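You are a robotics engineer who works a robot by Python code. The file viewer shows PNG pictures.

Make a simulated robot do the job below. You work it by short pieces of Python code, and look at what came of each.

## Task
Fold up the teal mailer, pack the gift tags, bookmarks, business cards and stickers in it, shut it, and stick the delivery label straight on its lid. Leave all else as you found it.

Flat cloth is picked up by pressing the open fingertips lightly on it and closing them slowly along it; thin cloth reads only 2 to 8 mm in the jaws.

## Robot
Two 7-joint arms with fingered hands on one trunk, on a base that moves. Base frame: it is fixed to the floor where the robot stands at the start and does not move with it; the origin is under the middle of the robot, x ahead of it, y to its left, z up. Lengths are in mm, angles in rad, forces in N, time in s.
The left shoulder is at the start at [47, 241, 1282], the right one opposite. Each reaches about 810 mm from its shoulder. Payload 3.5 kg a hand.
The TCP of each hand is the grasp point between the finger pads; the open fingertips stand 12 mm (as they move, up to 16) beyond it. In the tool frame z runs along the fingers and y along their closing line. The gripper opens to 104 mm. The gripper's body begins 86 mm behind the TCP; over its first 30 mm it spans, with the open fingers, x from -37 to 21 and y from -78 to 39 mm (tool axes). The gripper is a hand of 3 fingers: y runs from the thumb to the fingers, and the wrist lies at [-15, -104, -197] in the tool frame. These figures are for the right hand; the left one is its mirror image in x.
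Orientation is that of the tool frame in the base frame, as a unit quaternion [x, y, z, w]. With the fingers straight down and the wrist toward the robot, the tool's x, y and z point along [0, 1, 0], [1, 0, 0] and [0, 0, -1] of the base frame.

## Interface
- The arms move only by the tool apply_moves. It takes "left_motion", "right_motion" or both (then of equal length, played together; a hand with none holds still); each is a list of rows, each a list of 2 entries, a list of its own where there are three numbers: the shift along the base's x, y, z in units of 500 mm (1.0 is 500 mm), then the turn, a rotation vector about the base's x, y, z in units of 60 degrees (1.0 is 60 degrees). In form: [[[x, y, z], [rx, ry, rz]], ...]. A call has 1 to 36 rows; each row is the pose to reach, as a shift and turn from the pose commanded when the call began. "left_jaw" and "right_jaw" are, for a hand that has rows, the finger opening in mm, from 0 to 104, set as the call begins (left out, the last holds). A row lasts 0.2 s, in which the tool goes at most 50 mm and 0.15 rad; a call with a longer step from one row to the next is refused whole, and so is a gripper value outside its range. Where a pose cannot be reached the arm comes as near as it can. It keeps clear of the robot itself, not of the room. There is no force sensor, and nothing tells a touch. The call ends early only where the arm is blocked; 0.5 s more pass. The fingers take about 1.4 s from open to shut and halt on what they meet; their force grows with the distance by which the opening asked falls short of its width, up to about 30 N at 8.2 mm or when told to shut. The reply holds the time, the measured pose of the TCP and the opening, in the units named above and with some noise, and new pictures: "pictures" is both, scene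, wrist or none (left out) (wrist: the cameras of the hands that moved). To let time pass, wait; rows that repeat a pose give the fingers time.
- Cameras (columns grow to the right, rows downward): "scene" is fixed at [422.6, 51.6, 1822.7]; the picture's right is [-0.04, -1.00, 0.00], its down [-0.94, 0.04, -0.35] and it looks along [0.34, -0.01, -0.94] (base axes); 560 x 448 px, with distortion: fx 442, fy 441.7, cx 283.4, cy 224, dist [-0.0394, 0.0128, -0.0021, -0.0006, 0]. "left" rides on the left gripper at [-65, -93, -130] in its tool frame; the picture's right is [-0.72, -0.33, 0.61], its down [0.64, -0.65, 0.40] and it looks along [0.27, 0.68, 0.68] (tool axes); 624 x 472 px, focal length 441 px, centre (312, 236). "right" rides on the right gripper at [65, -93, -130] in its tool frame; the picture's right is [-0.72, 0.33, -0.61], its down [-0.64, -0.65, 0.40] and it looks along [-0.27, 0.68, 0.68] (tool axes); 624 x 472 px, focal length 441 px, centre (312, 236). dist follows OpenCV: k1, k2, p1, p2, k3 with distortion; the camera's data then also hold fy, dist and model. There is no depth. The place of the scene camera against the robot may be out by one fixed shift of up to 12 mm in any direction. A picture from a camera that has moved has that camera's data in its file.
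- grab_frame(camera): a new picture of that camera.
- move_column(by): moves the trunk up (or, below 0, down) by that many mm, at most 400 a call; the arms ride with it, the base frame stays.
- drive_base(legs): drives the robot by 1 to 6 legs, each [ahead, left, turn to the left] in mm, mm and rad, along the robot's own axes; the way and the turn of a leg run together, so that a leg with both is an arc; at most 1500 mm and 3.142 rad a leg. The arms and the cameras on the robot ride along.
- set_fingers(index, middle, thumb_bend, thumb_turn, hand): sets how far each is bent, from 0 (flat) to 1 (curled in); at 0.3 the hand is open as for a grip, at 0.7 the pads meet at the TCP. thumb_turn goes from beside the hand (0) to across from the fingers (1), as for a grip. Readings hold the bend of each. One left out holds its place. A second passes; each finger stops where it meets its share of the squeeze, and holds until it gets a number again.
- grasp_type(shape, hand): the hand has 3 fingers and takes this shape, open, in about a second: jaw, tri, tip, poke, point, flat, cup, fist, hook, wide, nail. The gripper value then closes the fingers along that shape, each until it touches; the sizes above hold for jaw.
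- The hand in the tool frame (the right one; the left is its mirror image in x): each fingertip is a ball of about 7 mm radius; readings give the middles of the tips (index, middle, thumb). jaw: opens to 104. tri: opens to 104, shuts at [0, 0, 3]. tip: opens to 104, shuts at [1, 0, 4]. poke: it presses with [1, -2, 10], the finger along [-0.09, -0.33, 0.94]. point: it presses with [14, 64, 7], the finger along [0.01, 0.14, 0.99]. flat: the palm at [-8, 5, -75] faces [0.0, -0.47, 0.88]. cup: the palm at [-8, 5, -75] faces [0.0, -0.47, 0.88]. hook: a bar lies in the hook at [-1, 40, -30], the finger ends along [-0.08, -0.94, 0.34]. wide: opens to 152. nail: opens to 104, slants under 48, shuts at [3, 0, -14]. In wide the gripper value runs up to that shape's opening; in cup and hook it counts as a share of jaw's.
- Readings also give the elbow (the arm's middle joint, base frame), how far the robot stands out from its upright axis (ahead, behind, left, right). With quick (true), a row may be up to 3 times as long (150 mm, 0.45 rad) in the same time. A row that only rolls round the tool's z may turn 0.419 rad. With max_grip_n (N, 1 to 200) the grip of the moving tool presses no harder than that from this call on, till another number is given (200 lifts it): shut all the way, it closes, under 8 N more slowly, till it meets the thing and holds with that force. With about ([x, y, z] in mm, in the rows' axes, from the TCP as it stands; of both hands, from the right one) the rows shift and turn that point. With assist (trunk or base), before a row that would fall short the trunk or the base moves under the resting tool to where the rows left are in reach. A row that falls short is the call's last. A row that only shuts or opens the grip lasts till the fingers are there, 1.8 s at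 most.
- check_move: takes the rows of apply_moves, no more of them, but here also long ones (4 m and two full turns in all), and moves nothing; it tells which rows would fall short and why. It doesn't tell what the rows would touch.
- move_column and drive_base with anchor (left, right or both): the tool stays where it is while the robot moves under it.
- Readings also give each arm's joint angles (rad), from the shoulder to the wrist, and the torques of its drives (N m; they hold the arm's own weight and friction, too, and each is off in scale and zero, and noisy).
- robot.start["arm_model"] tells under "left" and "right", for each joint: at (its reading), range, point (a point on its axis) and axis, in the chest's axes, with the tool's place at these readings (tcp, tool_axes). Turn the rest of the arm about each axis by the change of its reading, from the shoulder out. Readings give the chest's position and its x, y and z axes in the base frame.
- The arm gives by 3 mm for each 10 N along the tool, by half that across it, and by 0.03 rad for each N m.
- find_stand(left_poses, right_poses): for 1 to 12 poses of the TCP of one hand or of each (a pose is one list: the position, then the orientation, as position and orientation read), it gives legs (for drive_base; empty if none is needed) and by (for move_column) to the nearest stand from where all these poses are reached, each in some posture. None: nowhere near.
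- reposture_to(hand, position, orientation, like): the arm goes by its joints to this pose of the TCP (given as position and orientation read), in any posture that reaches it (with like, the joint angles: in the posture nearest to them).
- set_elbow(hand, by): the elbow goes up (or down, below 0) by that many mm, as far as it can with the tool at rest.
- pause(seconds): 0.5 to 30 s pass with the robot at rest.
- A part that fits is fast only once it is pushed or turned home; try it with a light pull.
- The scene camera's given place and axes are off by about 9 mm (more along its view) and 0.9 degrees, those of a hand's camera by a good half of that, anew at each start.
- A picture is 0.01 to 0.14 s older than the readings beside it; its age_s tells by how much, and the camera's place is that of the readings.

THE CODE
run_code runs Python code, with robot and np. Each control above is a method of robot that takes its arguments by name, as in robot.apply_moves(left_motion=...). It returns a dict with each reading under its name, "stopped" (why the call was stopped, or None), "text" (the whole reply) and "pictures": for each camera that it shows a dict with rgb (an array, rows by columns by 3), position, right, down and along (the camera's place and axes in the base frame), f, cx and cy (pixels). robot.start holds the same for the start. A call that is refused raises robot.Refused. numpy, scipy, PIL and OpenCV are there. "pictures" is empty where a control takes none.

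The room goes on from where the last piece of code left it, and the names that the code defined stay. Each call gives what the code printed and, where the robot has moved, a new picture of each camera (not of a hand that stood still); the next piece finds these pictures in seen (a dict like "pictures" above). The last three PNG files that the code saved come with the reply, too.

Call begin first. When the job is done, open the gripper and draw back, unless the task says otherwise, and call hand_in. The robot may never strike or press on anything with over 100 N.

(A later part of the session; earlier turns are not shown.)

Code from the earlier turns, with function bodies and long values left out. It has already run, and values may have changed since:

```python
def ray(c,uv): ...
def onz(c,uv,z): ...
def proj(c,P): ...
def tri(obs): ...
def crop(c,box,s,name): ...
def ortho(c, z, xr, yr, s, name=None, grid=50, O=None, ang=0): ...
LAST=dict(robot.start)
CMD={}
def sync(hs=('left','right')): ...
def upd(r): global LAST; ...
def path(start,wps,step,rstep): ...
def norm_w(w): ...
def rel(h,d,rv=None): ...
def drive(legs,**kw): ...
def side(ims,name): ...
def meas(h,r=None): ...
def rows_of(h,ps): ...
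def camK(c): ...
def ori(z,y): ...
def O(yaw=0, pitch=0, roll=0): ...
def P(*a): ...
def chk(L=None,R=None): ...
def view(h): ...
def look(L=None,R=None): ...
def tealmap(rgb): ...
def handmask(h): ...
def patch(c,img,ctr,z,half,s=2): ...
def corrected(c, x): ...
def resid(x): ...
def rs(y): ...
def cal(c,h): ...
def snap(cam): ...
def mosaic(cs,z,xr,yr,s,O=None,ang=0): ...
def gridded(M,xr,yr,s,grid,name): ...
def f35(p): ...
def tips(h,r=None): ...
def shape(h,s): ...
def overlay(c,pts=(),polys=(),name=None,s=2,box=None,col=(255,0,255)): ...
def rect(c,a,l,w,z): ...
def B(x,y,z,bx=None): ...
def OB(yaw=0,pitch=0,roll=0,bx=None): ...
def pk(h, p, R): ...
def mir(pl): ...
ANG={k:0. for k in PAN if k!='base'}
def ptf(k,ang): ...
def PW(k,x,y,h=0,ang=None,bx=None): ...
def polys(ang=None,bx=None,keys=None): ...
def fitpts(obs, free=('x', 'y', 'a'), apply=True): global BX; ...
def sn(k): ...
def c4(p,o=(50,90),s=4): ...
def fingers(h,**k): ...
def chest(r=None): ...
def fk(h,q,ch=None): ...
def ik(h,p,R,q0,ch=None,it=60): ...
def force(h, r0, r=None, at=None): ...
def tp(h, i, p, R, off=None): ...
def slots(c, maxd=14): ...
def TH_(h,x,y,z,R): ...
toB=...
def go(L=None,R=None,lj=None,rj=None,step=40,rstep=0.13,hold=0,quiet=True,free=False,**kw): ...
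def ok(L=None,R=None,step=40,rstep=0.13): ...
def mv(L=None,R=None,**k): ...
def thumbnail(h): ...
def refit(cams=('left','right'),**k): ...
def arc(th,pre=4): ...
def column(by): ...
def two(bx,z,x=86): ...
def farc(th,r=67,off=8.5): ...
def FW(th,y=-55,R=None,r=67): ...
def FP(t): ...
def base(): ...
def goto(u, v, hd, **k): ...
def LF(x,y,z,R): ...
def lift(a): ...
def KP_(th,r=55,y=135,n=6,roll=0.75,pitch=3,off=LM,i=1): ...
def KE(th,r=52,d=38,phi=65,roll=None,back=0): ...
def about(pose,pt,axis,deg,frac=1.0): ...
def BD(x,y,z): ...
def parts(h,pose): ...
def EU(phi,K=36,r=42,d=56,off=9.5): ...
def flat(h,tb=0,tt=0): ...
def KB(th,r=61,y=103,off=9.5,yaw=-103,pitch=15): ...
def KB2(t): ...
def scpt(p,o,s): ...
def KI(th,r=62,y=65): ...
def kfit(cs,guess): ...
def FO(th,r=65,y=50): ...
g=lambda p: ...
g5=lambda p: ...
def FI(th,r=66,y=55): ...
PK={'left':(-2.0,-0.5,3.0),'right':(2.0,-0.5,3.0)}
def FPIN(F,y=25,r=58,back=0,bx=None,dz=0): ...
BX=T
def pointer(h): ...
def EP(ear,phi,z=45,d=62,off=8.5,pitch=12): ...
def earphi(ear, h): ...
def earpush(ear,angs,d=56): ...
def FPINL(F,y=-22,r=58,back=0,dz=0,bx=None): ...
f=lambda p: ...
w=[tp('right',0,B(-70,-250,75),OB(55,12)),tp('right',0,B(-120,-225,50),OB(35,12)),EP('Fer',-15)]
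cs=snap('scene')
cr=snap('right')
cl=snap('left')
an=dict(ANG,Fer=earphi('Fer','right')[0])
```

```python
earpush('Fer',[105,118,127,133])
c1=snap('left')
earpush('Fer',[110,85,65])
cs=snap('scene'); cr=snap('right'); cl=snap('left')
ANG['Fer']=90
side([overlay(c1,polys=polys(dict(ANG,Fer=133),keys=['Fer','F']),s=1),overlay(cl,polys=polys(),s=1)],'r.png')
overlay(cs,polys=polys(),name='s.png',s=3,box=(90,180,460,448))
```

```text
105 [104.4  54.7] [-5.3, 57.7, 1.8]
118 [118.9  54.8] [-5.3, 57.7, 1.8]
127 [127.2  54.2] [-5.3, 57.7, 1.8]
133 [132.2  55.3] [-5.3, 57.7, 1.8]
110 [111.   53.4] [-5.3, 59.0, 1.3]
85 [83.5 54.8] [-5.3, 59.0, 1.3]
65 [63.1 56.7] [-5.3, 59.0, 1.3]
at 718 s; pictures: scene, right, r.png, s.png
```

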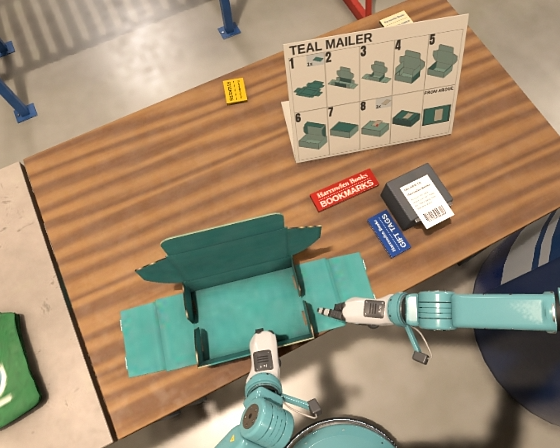

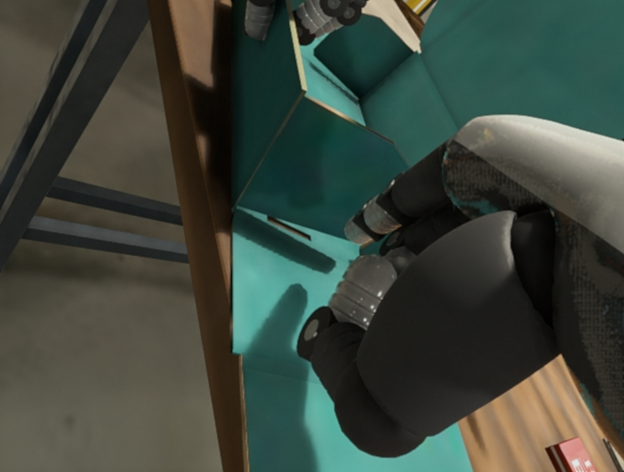

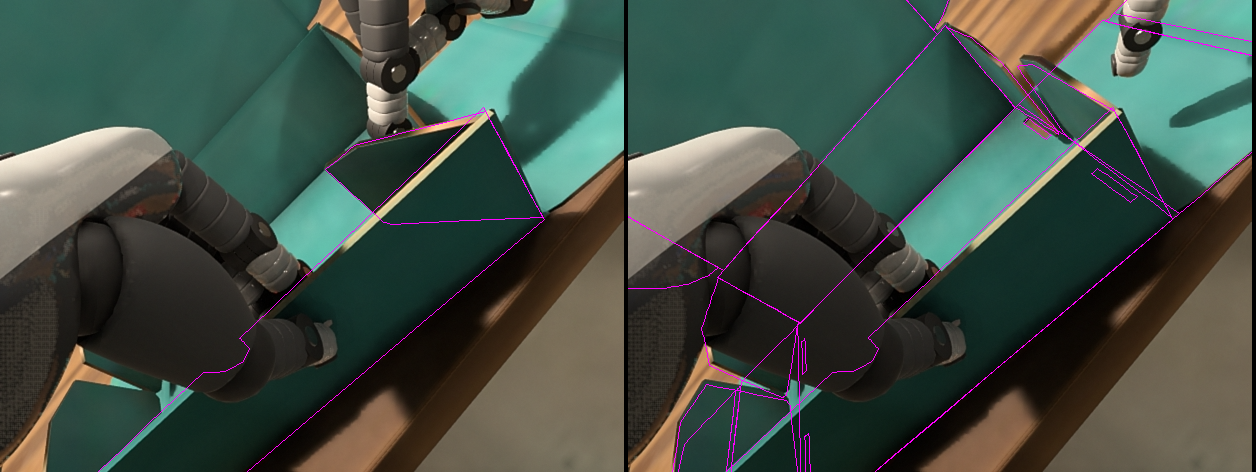

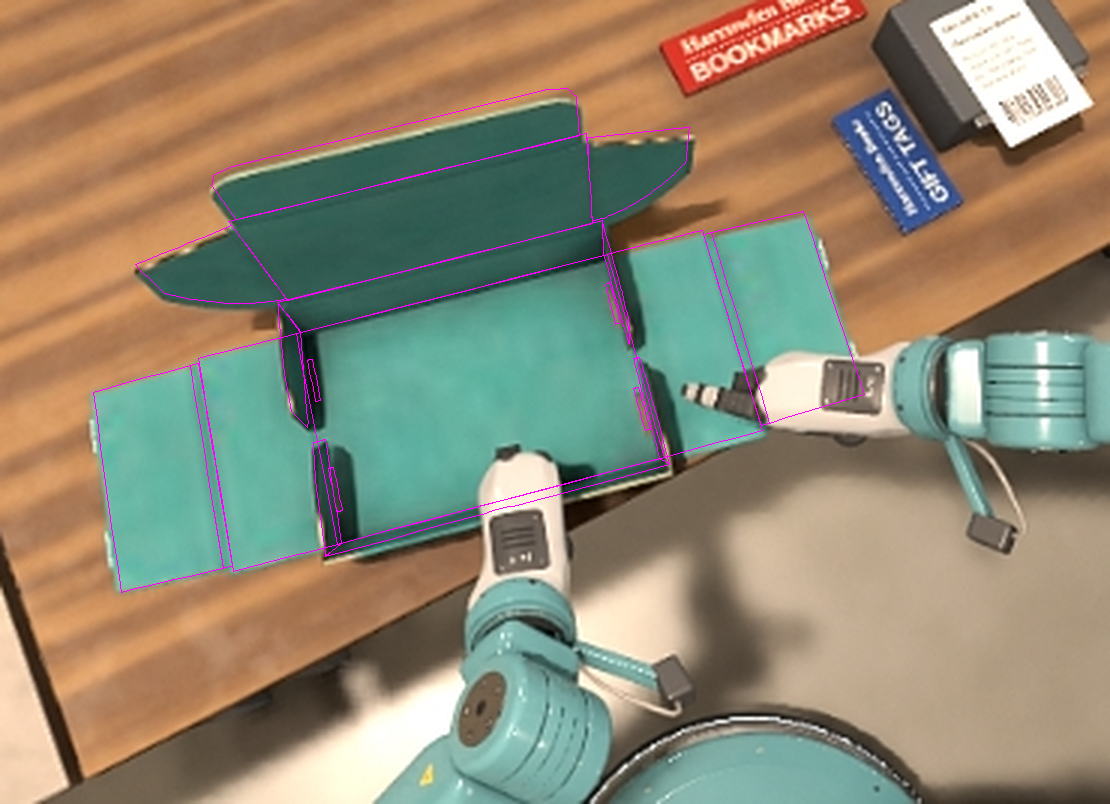

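```python
mv(R=[tp('right',0,B(-60,-200,90),OB(62,12)),tp('right',0,B(-110,-290,110),OB(45,20))],step=30)
p,R_=FPINL(85,dz=-0.5)
go(L=(p,R_),step=3,hold=1)
go(L=(p+P(-18,0,0),R_),step=4,hold=2)
go(lj=36,hold=3)
cs=snap('scene'); cr=snap('right'); cl=snap('left')
BX=BX+np.array([-18,0,0]); ANG['F']=85
side([overlay(cr,polys=polys(),s=1),overlay(cl,polys=polys(),s=1)],'r.png')
overlay(cs,polys=polys(),name='s.png',s=3,box=(90,180,460,448))
```

```text
at 724 s; pictures: scene, right, left, r.png, s.png
```

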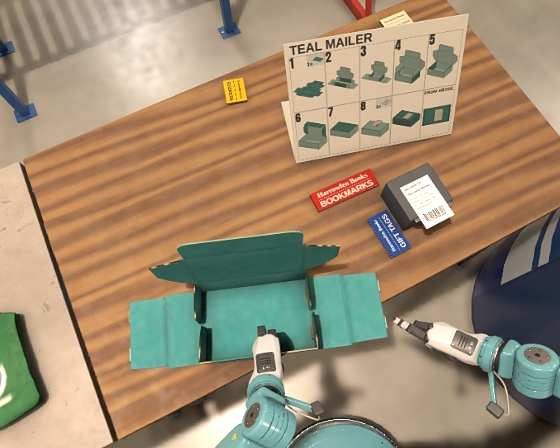

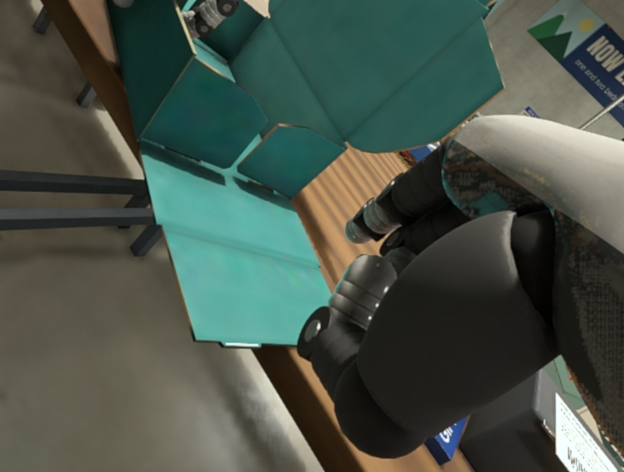

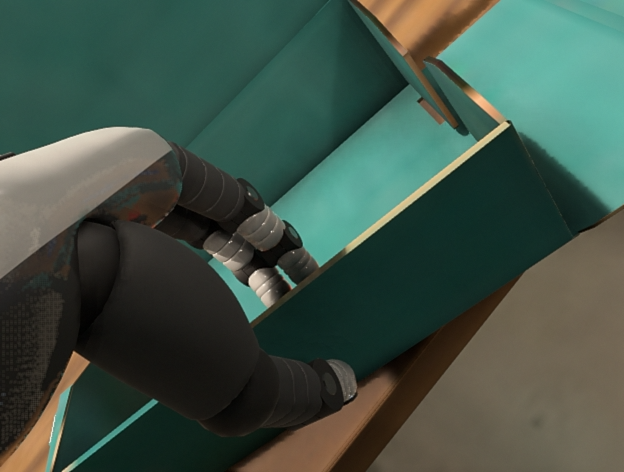

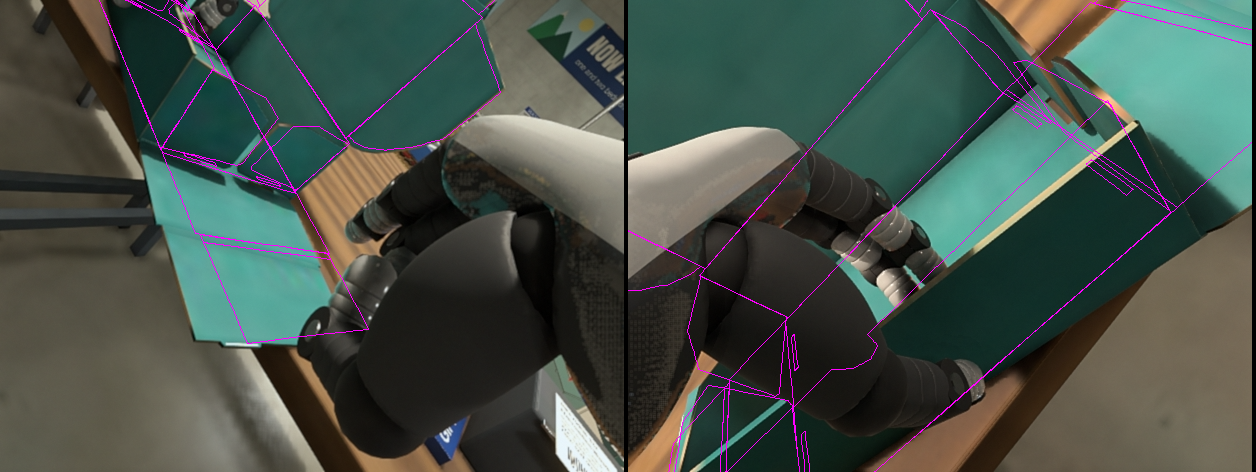

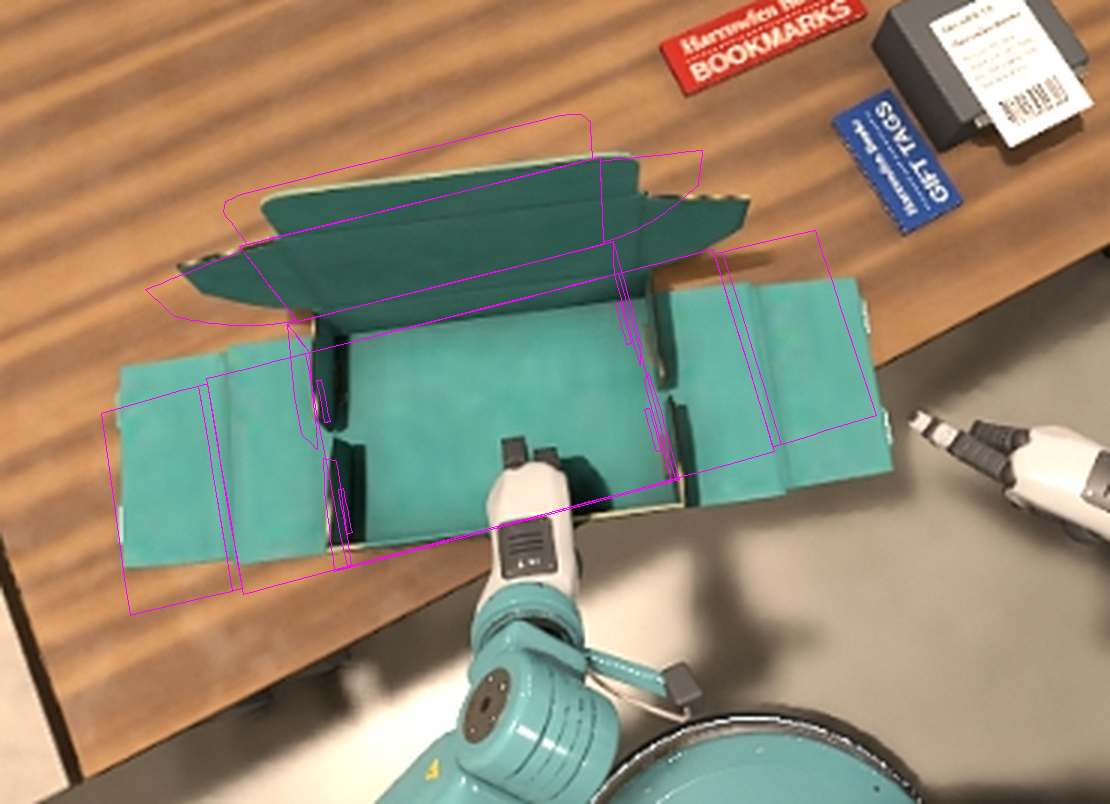

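```python
f=lambda p:scpt(p,(90,180),3)
fitpts([(cs,f((121,368)),'Il',76,287.5),(cs,f((124,568)),'Il',-76,287.5),(cs,f((855,278)),'Ir',76,-287.5),(cs,f((892,470)),'Ir',-76,-287.5),(cr,(194,340),'Ir',-76,-287.5),(cl,(511,121),'F',-160,-122.5),(cr,(194,54),'F',-160,-122.5),(cl,(577,236),'base',-82,-124)],free=('x','y','a','F'))
side([overlay(cr,polys=polys(),s=1),overlay(cl,polys=polys(),s=1)],'r.png')
overlay(cs,polys=polys(),name='s.png',s=3,box=(90,180,460,448))
print([toB(t).round(1) for t in tips('left')], LAST['left_grip_width'])
print(PW('Ir',-76,-287.5),PW('Ir',76,-287.5),PW('base',-82,-126),PW('base',-82,35))
```

```text
{'x': np.float64(557.6), 'y': np.float64(-128.5), 'a': np.float64(-19.8), 'F': np.float64(86.9)} res [1.2 1.  1.8 0.9 5.5 2.5 0.5 0.9]
[array([-54.2, -29.3,  55.6]), array([-54.5, -11.6,  55.6]), array([-104.6,  -24.3,   52.4])] 35.9
[ 388.59 -373.16  801.3 ] [ 531.57 -424.74  801.3 ] [ 437.75 -219.2   801.3 ] [492.39 -67.76 801.3 ]
at 724 s; pictures: r.png, s.png
```

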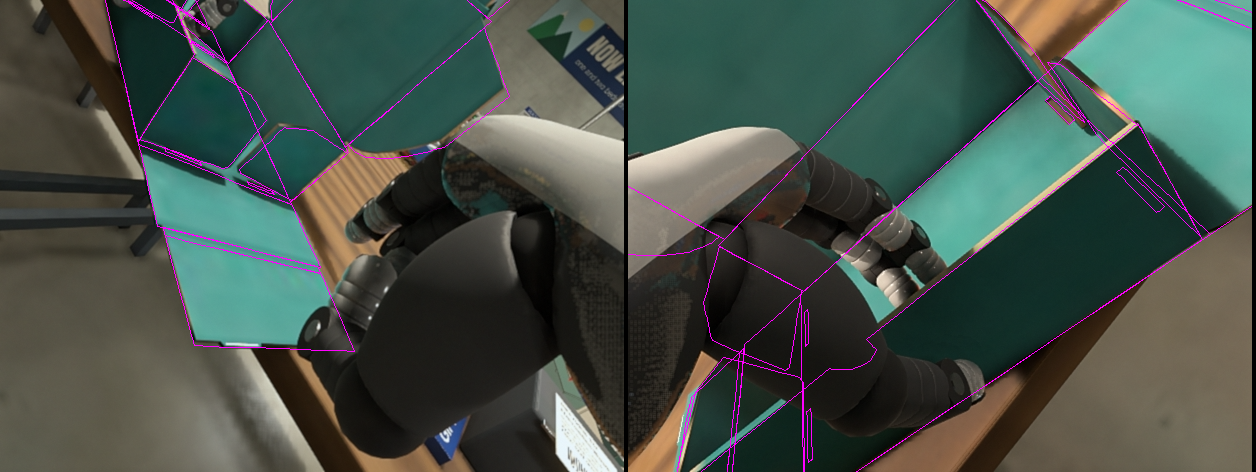

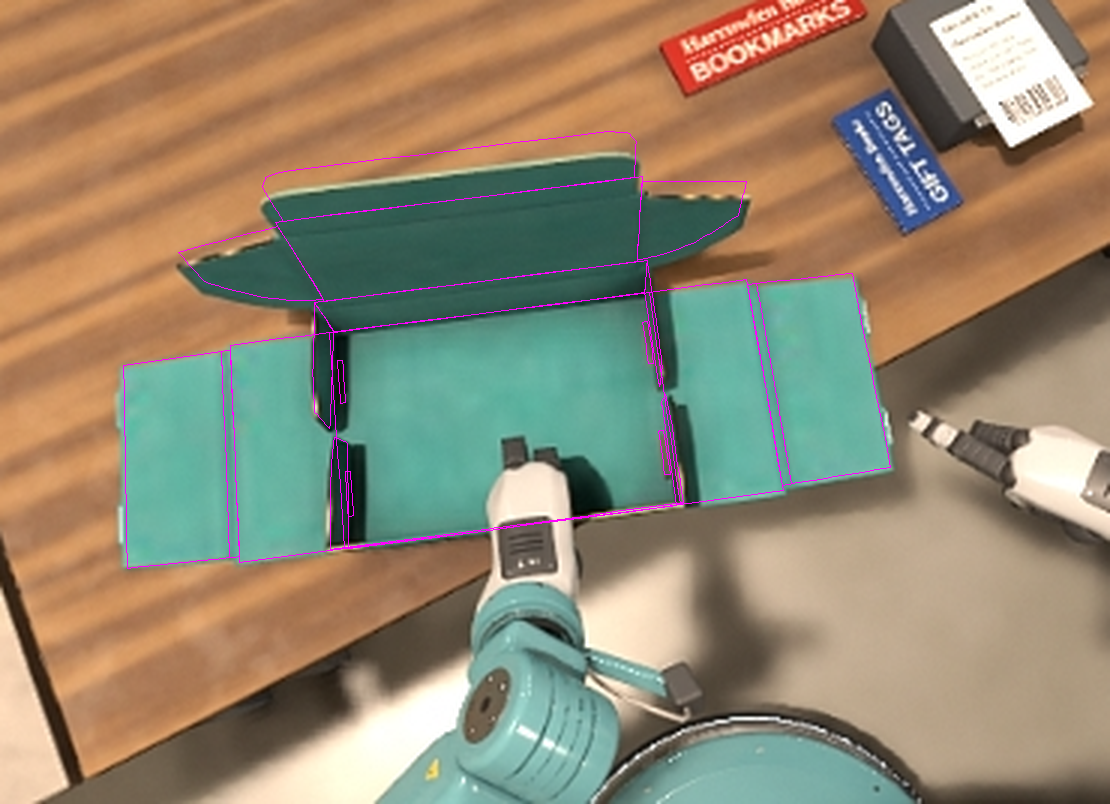

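```python
ANG['K']=87; ANG['F']=87
def FP2(h,y,F=None,r=58,dz=0,yaw=0):
    F=ANG['F'] if F is None else F
    p=PW('F',-82-r,y,0,dict(ANG,F=F)); return (p+P(0,0,dz),OB(yaw,90-F))
mv(L=[FP2('left',-20,yaw=2),FP2('left',35,yaw=2)],step=12)
go(lj=0,hold=6)
go(L=FP2('left',35,yaw=2,dz=-4),step=2,hold=1)
shape('right','jaw'); go(rj=104,hold=4); print(LAST['right_fingertips'])
def SW(h,S,a,r=58,x=-40,pitch=0,yaw=90,off=8,tipoff=None):
    s=1 if h=='left' else -1; k='l' if s==1 else 'r'
    an=dict(ANG,**{'S'+k:S,'P'+k:a,'I'+k:a})
    p=PW('I'+k,x,s*(211+r),-off,an)
    t=np.mean(np.array(LAST[h+'_fingertips'][:2]),0) if tipoff is None else tipoff
    R=OB(-s*yaw,pitch); return (p-R.apply(t),R)
for yaw in (45,60,75,90):
    for pit in (55,65,75):
        q=SW('right',-8,0,pitch=pit,yaw=yaw)
        r=robot.check_move(right_motion=rows_of('right',[q]))
        print(yaw,pit,[ (k,v) for k,v in r.items() if 'short' in k],parts('right',q))
```

```text
[[5.7, 59.3, 3.2], [-10.0, 59.4, 3.9], [0.1, -59.5, 2.1]]
45 55 [] {'cam': array([-227., -358.,  -75.]), 'wrist': array([-213., -458.,  -46.]), 'tcp': array([ -68., -291.,  -73.])}
45 65 [] {'cam': array([-219., -350., -108.]), 'wrist': array([-208., -453.,  -90.]), 'tcp': array([ -62., -285.,  -79.])}
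45 75 [] {'cam': array([-207., -338., -139.]), 'wrist': array([-198., -442., -133.]), 'tcp': array([ -55., -278.,  -83.])}
60 55 [] {'cam': array([-197., -403.,  -75.]), 'wrist': array([-158., -496.,  -46.]), 'tcp': array([ -60., -297.,  -73.])}
60 65 [] {'cam': array([-191., -394., -108.]), 'wrist': array([-154., -490.,  -90.]), 'tcp': array([ -56., -290.,  -79.])}
60 75 [] {'cam': array([-182., -379., -139.]), 'wrist': array([-147., -477., -133.]), 'tcp': array([ -51., -282.,  -83.])}
75 55 [] {'cam': array([-156., -439.,  -75.]), 'wrist': array([ -94., -519.,  -46.]), 'tcp': array([ -52., -302.,  -73.])}
75 65 [] {'cam': array([-153., -428., -108.]), 'wrist': array([ -92., -512.,  -90.]), 'tcp': array([ -49., -293.,  -79.])}
75 75 [('right hand would fall short', 'row 1 (row 1: the arm is stretched; short by 15.0 mm and 0.087 rad; the last pose is in reach with the trunk moved by -100.0 mm; with assist the robot looks for a place from which the rows are in reach)')] {'cam': array([-148., -412., -139.]), 'wrist': array([ -89., -498., -133.]), 'tcp': array([ -47., -284.,  -83.])}
90 55 [] {'cam': array([-107., -463.,  -75.]), 'wrist': array([ -27., -524.,  -46.]), 'tcp': array([ -42., -303.,  -73.])}
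90 65 [('right hand would fall short', 'row 1 (row 1: the arm is stretched; short by 17.0 mm and 0.087 rad; the last pose is in reach with the trunk moved by -100.0 mm; with assist the robot looks for a place from which the rows are in reach)')] {'cam': array([-107., -452., -108.]), 'wrist': array([ -27., -517.,  -90.]), 'tcp': array([ -42., -295.,  -79.])}
90 75 [('right hand would fall short', 'row 1 (row 1: the arm is stretched; short by 30.0 mm and 0.175 rad; the last pose is in reach with the trunk moved by -150.0 mm; with assist the robot looks for a place from which the rows are in reach)')] {'cam': array([-107., -435., -139.]), 'wrist': array([ -27., -502., -133.]), 'tcp': array([ -42., -285.,  -83.])}
at 732 s; pictures: scene, right, left
```

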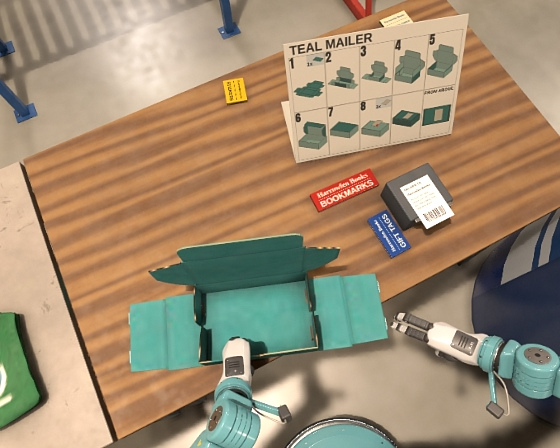

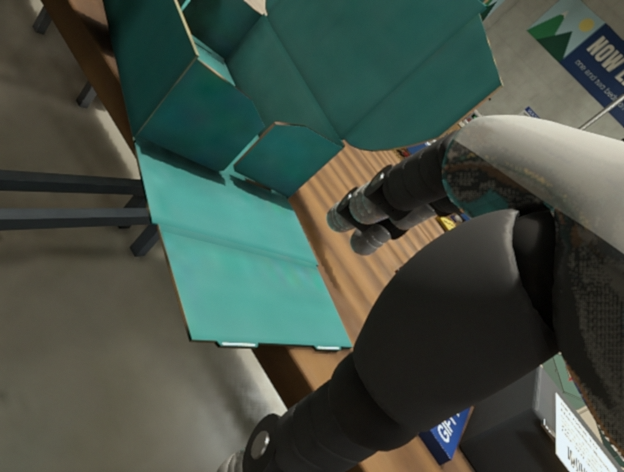

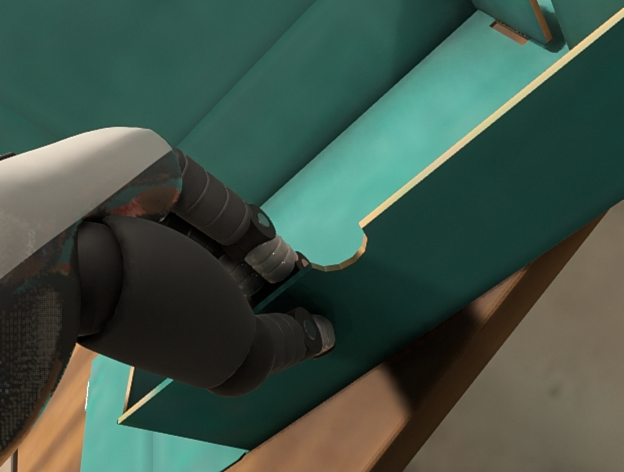

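```python
TJ={'right':np.mean(np.array(LAST['right_fingertips'][:2]),0)}
q0=SW('right',-11,0,pitch=70,yaw=60,x=-42)
back=lambda q,d,z=0:(q[0]+BD(-d*0.5,-d*0.866,z),q[1])
w=[(CMD['right'][0]+BD(-40,-70,0),CMD['right'][1]),back(q0,75,40),back(q0,70)]
print(ok(R=w+[q0]))
mv(R=w,step=30)
print(LAST['right_elbow'],[toB(t).round(0) for t in tips('right')])
mv(R=q0,step=15)
cs=snap('scene'); cr=snap('right'); cl=snap('left')
side([overlay(cr,polys=polys(),s=1),overlay(cl,polys=polys(),s=1)],'r.png')
overlay(cs,polys=polys(),name='s.png',s=3,box=(90,180,460,448))
print([toB(t).round(0) for t in tips('right')],[t.round(0) for t in tips('right')])
```

```text
True
[249.0, -397.7, 900.2] [array([ -84., -322.,  -34.]), array([ -70., -329.,  -34.]), array([-101., -361., -145.])]
[array([ -48., -263.,  -32.]), array([ -34., -270.,  -32.]), array([ -65., -301., -143.])] [array([ 423., -360.,  768.]), array([ 434., -371.,  768.]), array([ 395., -390.,  657.])]
at 740 s; pictures: scene, right, r.png, s.png
```

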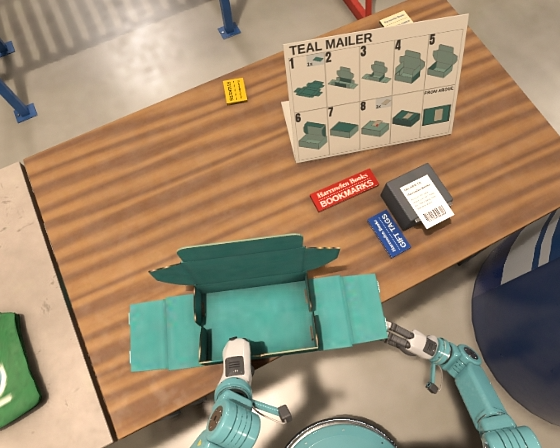

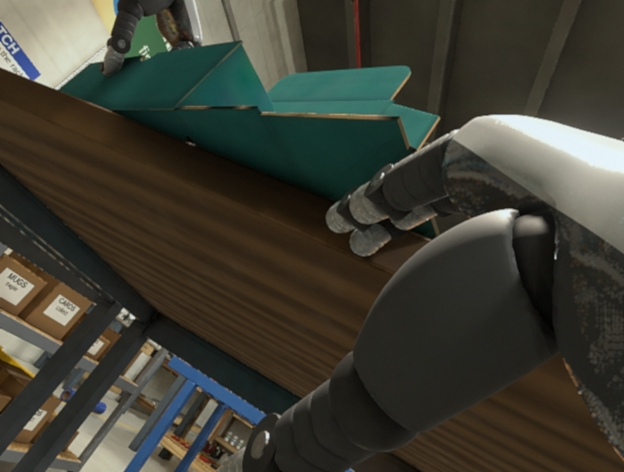

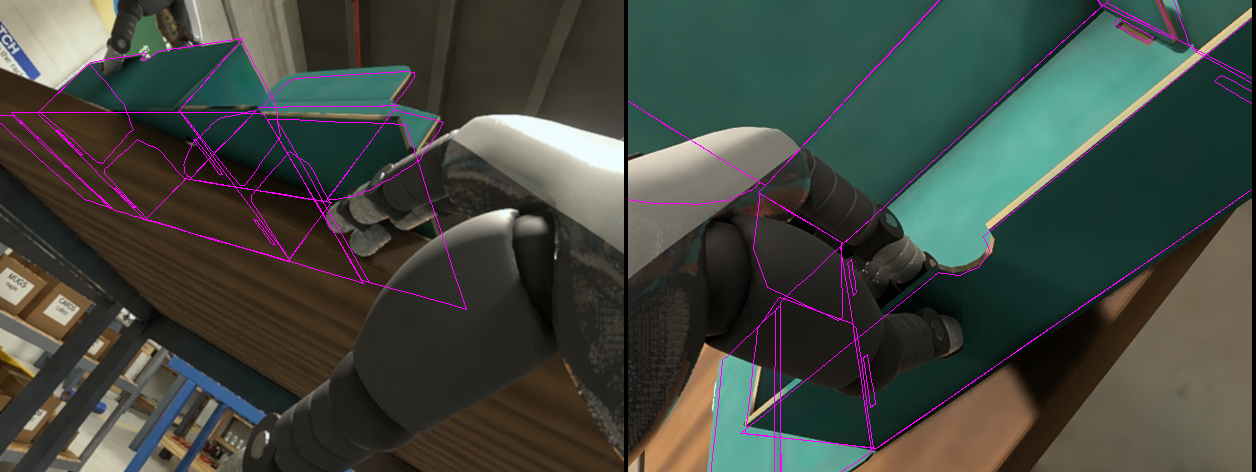

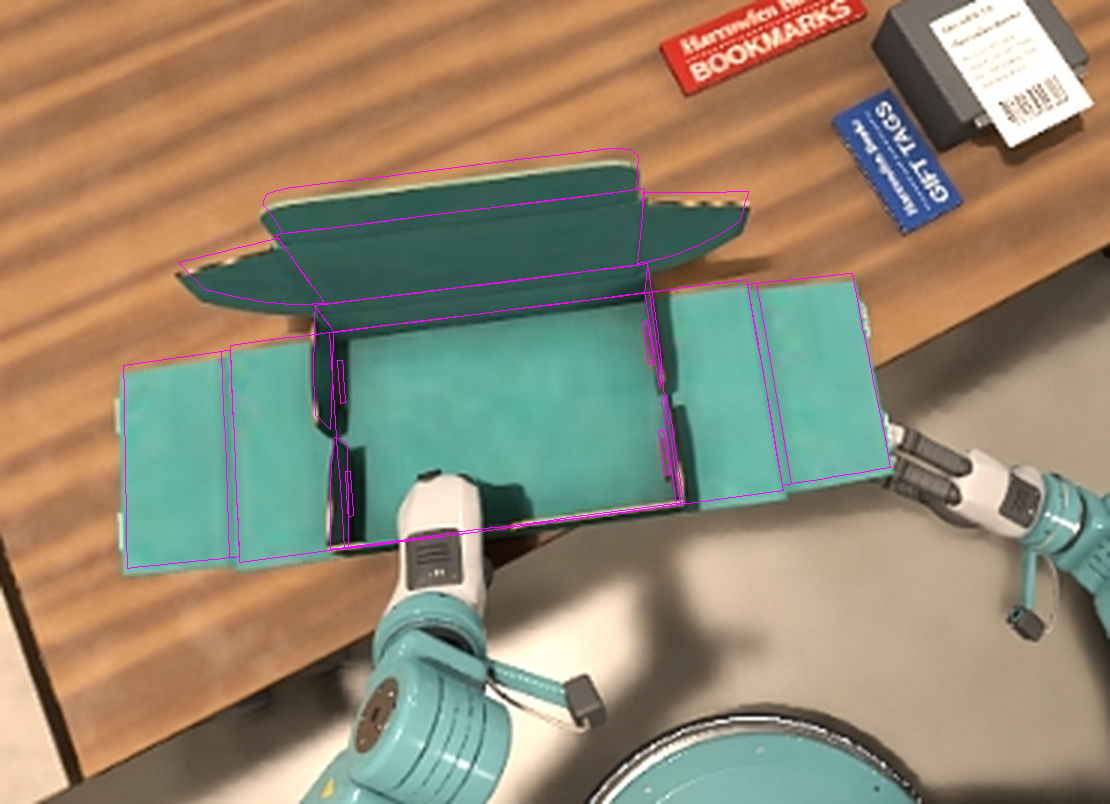

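```python
BX[:2]+=BD(-3.5,0,0)[:2]
# (S,a,r,x,pitch,yaw)
TAB=[(-5,0,58,-40,70,60),(5,0,58,-40,70,62),(15,2,58,-40,70,65),(30,7,59,-40,66,72),(50,11,60,-38,60,80),(70,14,60,-36,54,86),(88,17,60,-34,48,90),(90,30,59,-32,40,90),(90,45,57,-30,30,90)]
W=[SW('right',S,a,r,x,p,y,tipoff=TJ['right']) for S,a,r,x,p,y in TAB]
for t,q in zip(TAB,W):
    th=q[0]+q[1].apply([0,-60,2]); print(t,'thumb',toB(th).round(0),th.round(0),parts('right',q))
print(ok(R=W))
go(R=W[:5],step=10,hold=1)
cs=snap('scene'); cr=snap('right'); cl=snap('left')
an=dict(ANG,Sr=50,Pr=11,Ir=11)
side([overlay(cr,polys=polys(an),s=1),overlay(cl,polys=polys(an),s=1)],'r.png')
overlay(cs,polys=polys(an),name='s.png',s=3,box=(90,180,460,448))
print(LAST['right_fingertips'])
```

```text
(-5, 0, 58, -40, 70, 60) thumb [ -63. -303. -131.] [ 392. -391.  669.] {'cam': array([-187., -388., -117.]), 'wrist': array([-151., -486., -104.]), 'tcp': array([ -54., -287.,  -74.])}
(5, 0, 58, -40, 70, 62) thumb [ -62. -305. -106.] [ 393. -394.  694.] {'cam': array([-183., -394.,  -92.]), 'wrist': array([-143., -491.,  -79.]), 'tcp': array([ -53., -289.,  -49.])}
(15, 2, 58, -40, 70, 65) thumb [ -60. -303.  -77.] [ 395. -392.  723.] {'cam': array([-176., -398.,  -63.]), 'wrist': array([-132., -492.,  -50.]), 'tcp': array([ -52., -286.,  -20.])}
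(30, 7, 59, -40, 66, 72) thumb [ -57. -294.  -29.] [ 401. -384.  771.] {'cam': array([-161., -401.,   -5.]), 'wrist': array([-105., -489.,   12.]), 'tcp': array([ -51., -273.,   27.])}
(50, 11, 60, -38, 60, 80) thumb [ -51. -265.   19.] [ 417. -360.  819.] {'cam': array([-137., -383.,   56.]), 'wrist': array([ -70., -459.,   80.]), 'tcp': array([ -46., -238.,   72.])}
(70, 14, 60, -36, 54, 86) thumb [ -43. -224.   46.] [ 438. -323.  846.] {'cam': array([-117., -345.,   97.]), 'wrist': array([ -41., -412.,  128.]), 'tcp': array([ -41., -190.,   96.])}
(88, 17, 60, -34, 48, 90) thumb [ -36. -183.   53.] [ 458. -287.  853.] {'cam': array([-101., -303.,  117.]), 'wrist': array([ -21., -360.,  154.]), 'tcp': array([ -36., -144.,   99.])}
(90, 30, 59, -32, 40, 90) thumb [ -34. -168.   46.] [ 465. -274.  846.] {'cam': array([ -99., -278.,  126.]), 'wrist': array([ -19., -329.,  170.]), 'tcp': array([ -34., -123.,   86.])}
(90, 45, 57, -30, 30, 90) thumb [ -32. -168.   34.] [ 467. -275.  834.] {'cam': array([ -97., -263.,  131.]), 'wrist': array([ -17., -306.,  184.]), 'tcp': array([ -32., -117.,   65.])}
True
[[5.7, 59.3, 3.2], [-10.0, 59.4, 3.9], [0.1, -59.5, 2.1]]
at 744 s; pictures: scene, right, r.png, s.png
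```

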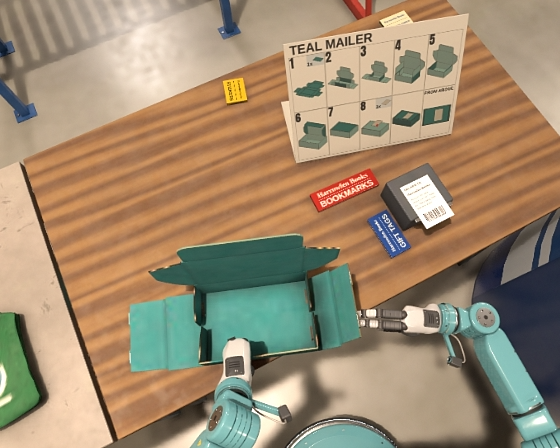

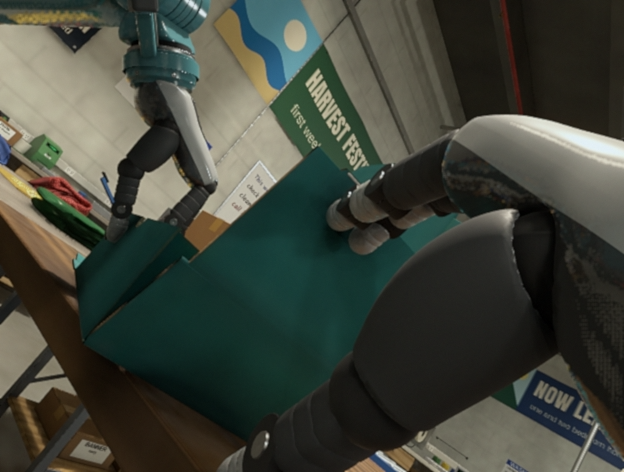

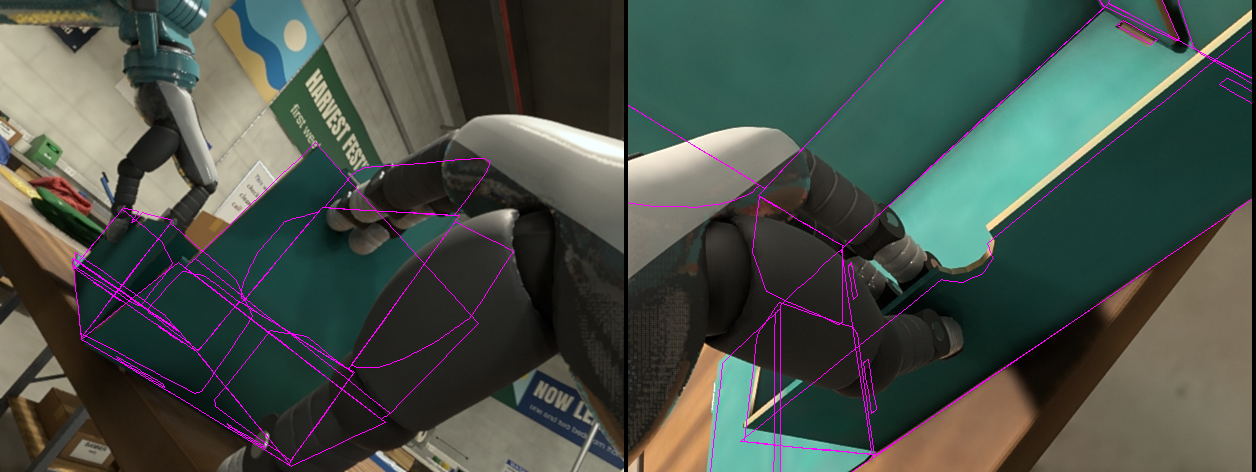

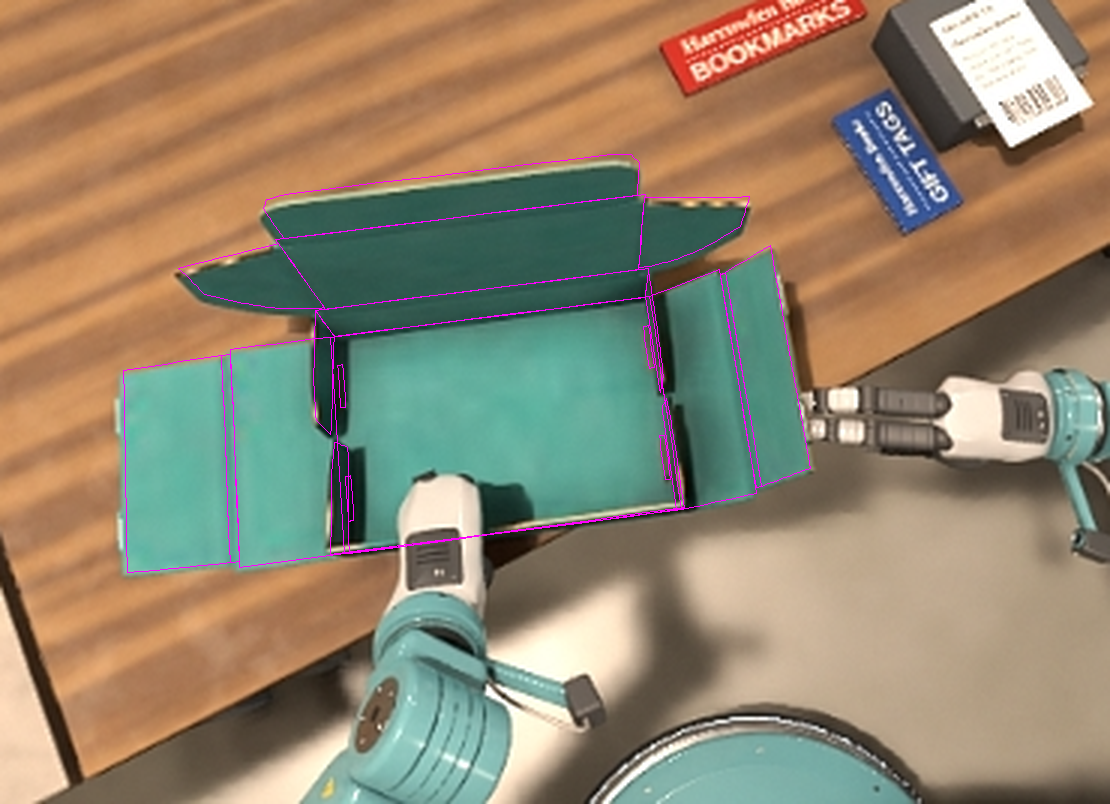

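```python
go(R=W[5:8],step=8,hold=1)
def look(an=None,keys=None,box=(90,180,460,448),s=3):
    global cs,cr,cl
    cs=snap('scene'); cr=snap('right'); cl=snap('left')
    side([overlay(cr,polys=polys(an,keys=keys),s=1),overlay(cl,polys=polys(an,keys=keys),s=1)],'r.png')
    overlay(cs,polys=polys(an,keys=keys),name='s.png',s=s,box=box)
look(dict(ANG,Sr=90,Pr=30,Ir=30),keys=['base','Sr','Pr','Ir','F'])
print(LAST['right_fingertips'])
```

```text
[[5.7, 59.3, 3.2], [-10.9, 59.6, 3.3], [0.1, -59.5, 2.1]]
at 748 s; pictures: scene, right, r.png, s.png
```

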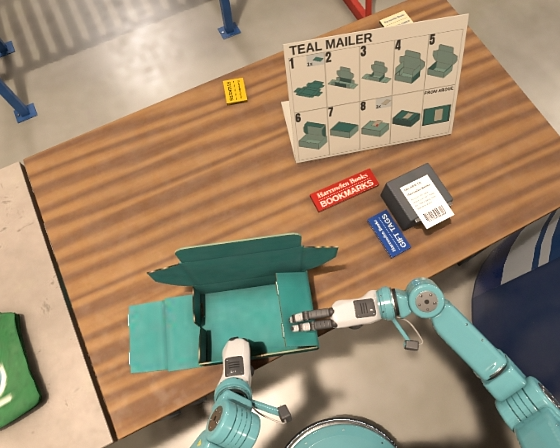

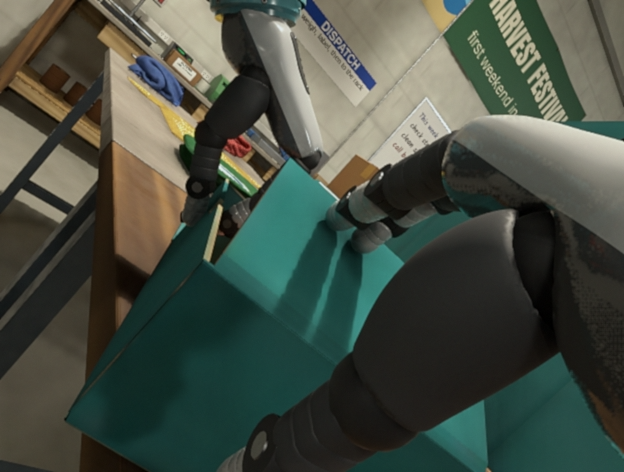

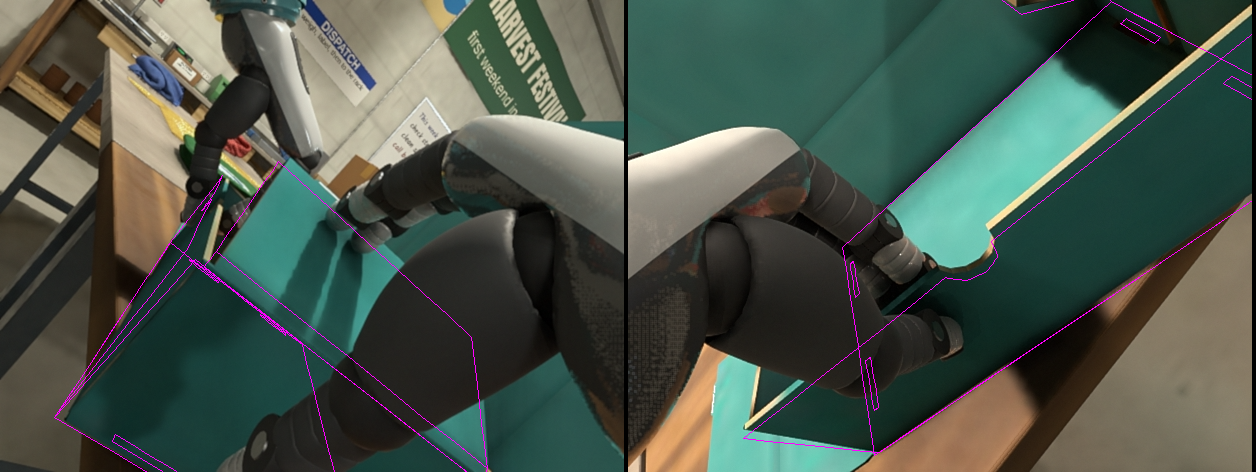

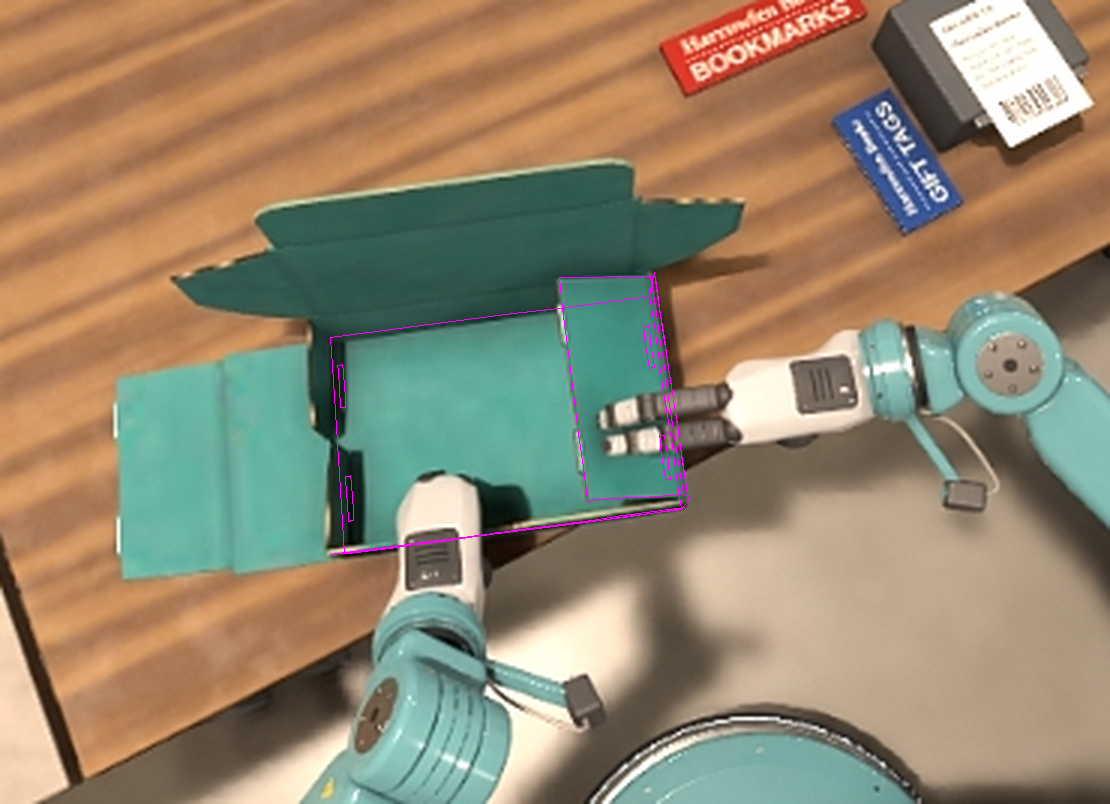

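```python
f=lambda p:scpt(p,(90,180),3)
fitpts([(cs,f((119,380)),'Il',76,287.5),(cs,f((123,579)),'Il',-76,287.5),(cr,(67,418),'base',-82,-126),(cs,f((236,574)),'Sl',-82,204),(cs,f((225,355)),'Sl',82,204)])
def ROLL(h,a,r,zh,x=-30,gap=0,S=90):
    s=1 if h=='left' else -1; k='l' if s==1 else 'r'
    an=dict(ANG,**{'S'+k:S,'P'+k:a,'I'+k:a})
    T=toB(PW('I'+k,x,s*(211+r),-8,an)); H=P(x,s*(134.5+gap),zh)
    d=np.hypot(T[1]-H[1],T[2]-H[2]); pit=np.degrees(np.arctan2(T[2]-H[2],abs(T[1]-H[1])))
    R=OB(-s*90,pit); m=B(*((T+H)/2))
    return (m-R.apply([2*s,0,3]),R),float(d-14.5),pit
TB2=[(33,58.5,46,26),(36,58,47,19),(39,57.5,48,12),(42,57,49,6),(45,57,49,1),(50,56,46,0),(55,55.5,43,0),(60,55,40,0)]
for a,r,zh,g in TB2:
    q,w,pit=ROLL('right',a,r,zh,gap=g); 
    if abs(w-LAST['right_grip_width'])>=3: go(R=q,rj=w,step=10,hold=1)
    else: go(R=q,step=10,hold=1)
    print(a,round(w,1),round(pit,1),LAST['right_grip_width'],[toB(t).round(0) for t in tips('right')])
look(dict(ANG,Sr=90,Pr=60,Ir=60),keys=['base','Sr','Pr','Ir','F'])
```

```text
{'x': np.float64(556.9), 'y': np.float64(-123.7), 'a': np.float64(-18.5)} res [1.1 0.7 0.2 0.6 0.7]
33 98.3 38.3 99.2 [array([-36., -69., 120.]), array([-19., -69., 118.]), array([ -31., -163.,   46.])]
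36 90.9 36.9 92.1 [array([-37., -69., 109.]), array([-20., -68., 112.]), array([ -31., -154.,   47.])]
39 82.9 35.3 79.7 [array([-36., -75.,  96.]), array([-21., -72., 101.]), array([ -32., -134.,   56.])]
42 75.2 33.2 74.0 [array([-36., -65.,  99.]), array([-20., -65.,  99.]), array([ -30., -142.,   50.])]
45 68.9 31.0 70.1 [array([-37., -64.,  94.]), array([-20., -65.,  93.]), array([ -31., -137.,   50.])]
50 64.4 26.9 58.6 [array([-36., -68.,  81.]), array([-19., -68.,  81.]), array([ -30., -132.,   49.])]
55 60.3 22.4 63.7 [array([-37., -62.,  73.]), array([-19., -63.,  73.]), array([ -32., -136.,   44.])]
60 55.2 18.3 54.7 [array([-37., -69.,  62.]), array([-20., -68.,  63.]), array([ -32., -134.,   42.])]
at 756 s; pictures: scene, right, r.png, s.png
```

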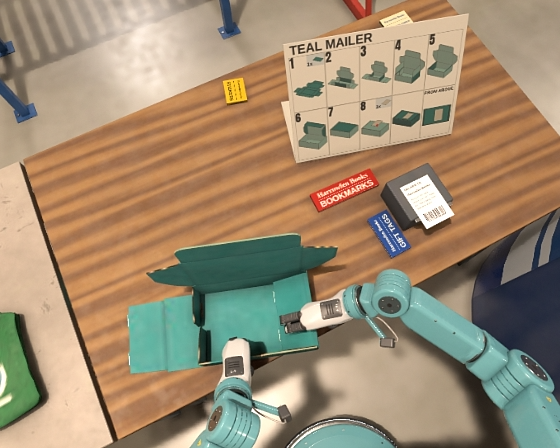

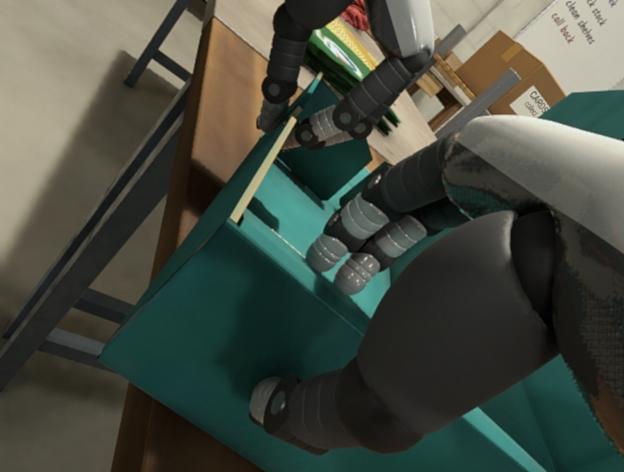

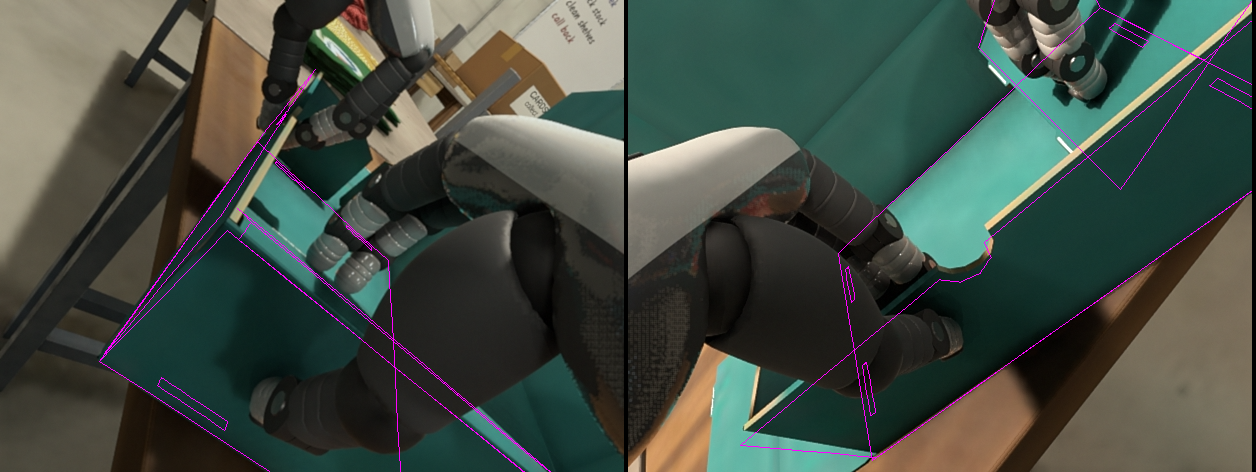

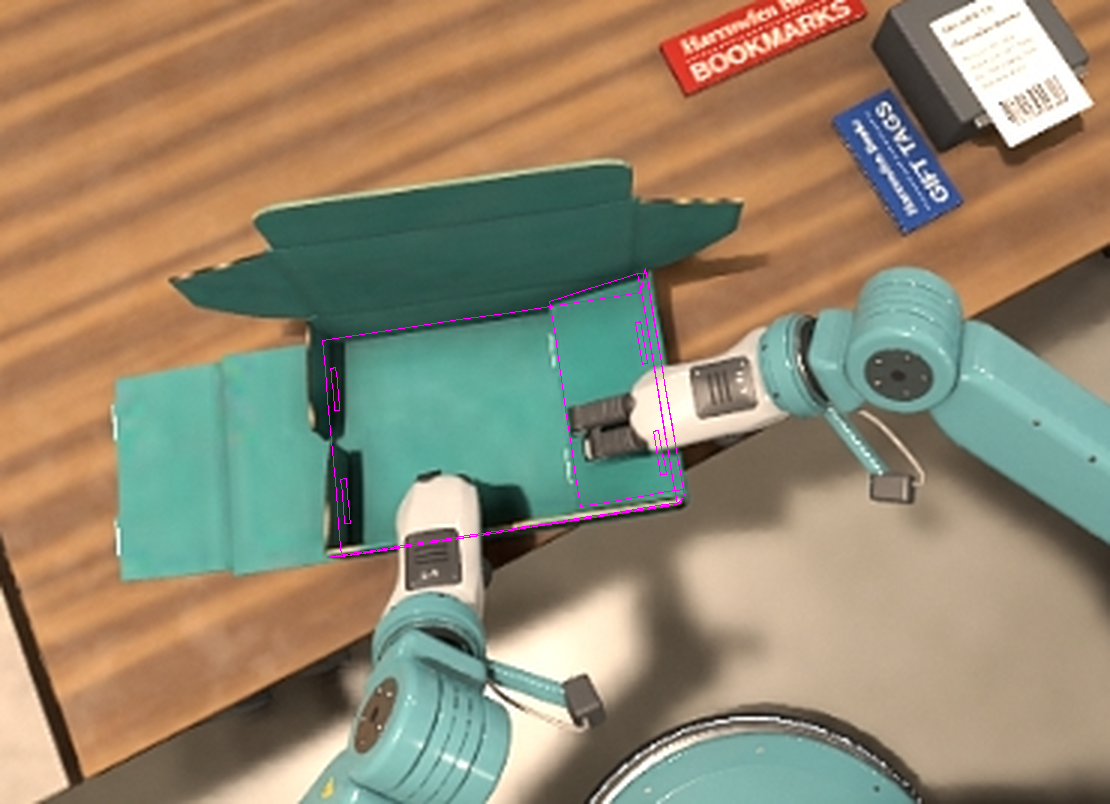

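```python
for a,r,zh,g in [(65,54,38,0),(70,53,35,0),(75,52,33,0),(80,51,31,0)]:
    q,w,pit=ROLL('right',a,r,zh,gap=g); 
    go(R=q,rj=w,step=10,hold=2)
    print(a,round(w,1),round(pit,1),LAST['right_grip_width'],[toB(t).round(0) for t in tips('right')])
look(dict(ANG,Sr=90,Pr=80,Ir=80),keys=['base','Sr','Pr','Ir','F'])
```

```text
65 48.8 14.1 45.8 [array([-38., -74.,  54.]), array([-21., -74.,  54.]), array([ -31., -133.,   40.])]
70 41.8 11.2 38.2 [array([-38., -83.,  46.]), array([-21., -82.,  46.]), array([ -32., -134.,   36.])]
75 34.2 8.0 29.8 [array([-38., -92.,  40.]), array([-21., -91.,  41.]), array([ -33., -132.,   36.])]
80 26.1 5.7 24.8 [array([-36., -97.,  36.]), array([-19., -97.,  36.]), array([ -29., -132.,   34.])]
at 760 s; pictures: scene, right, r.png, s.png
```

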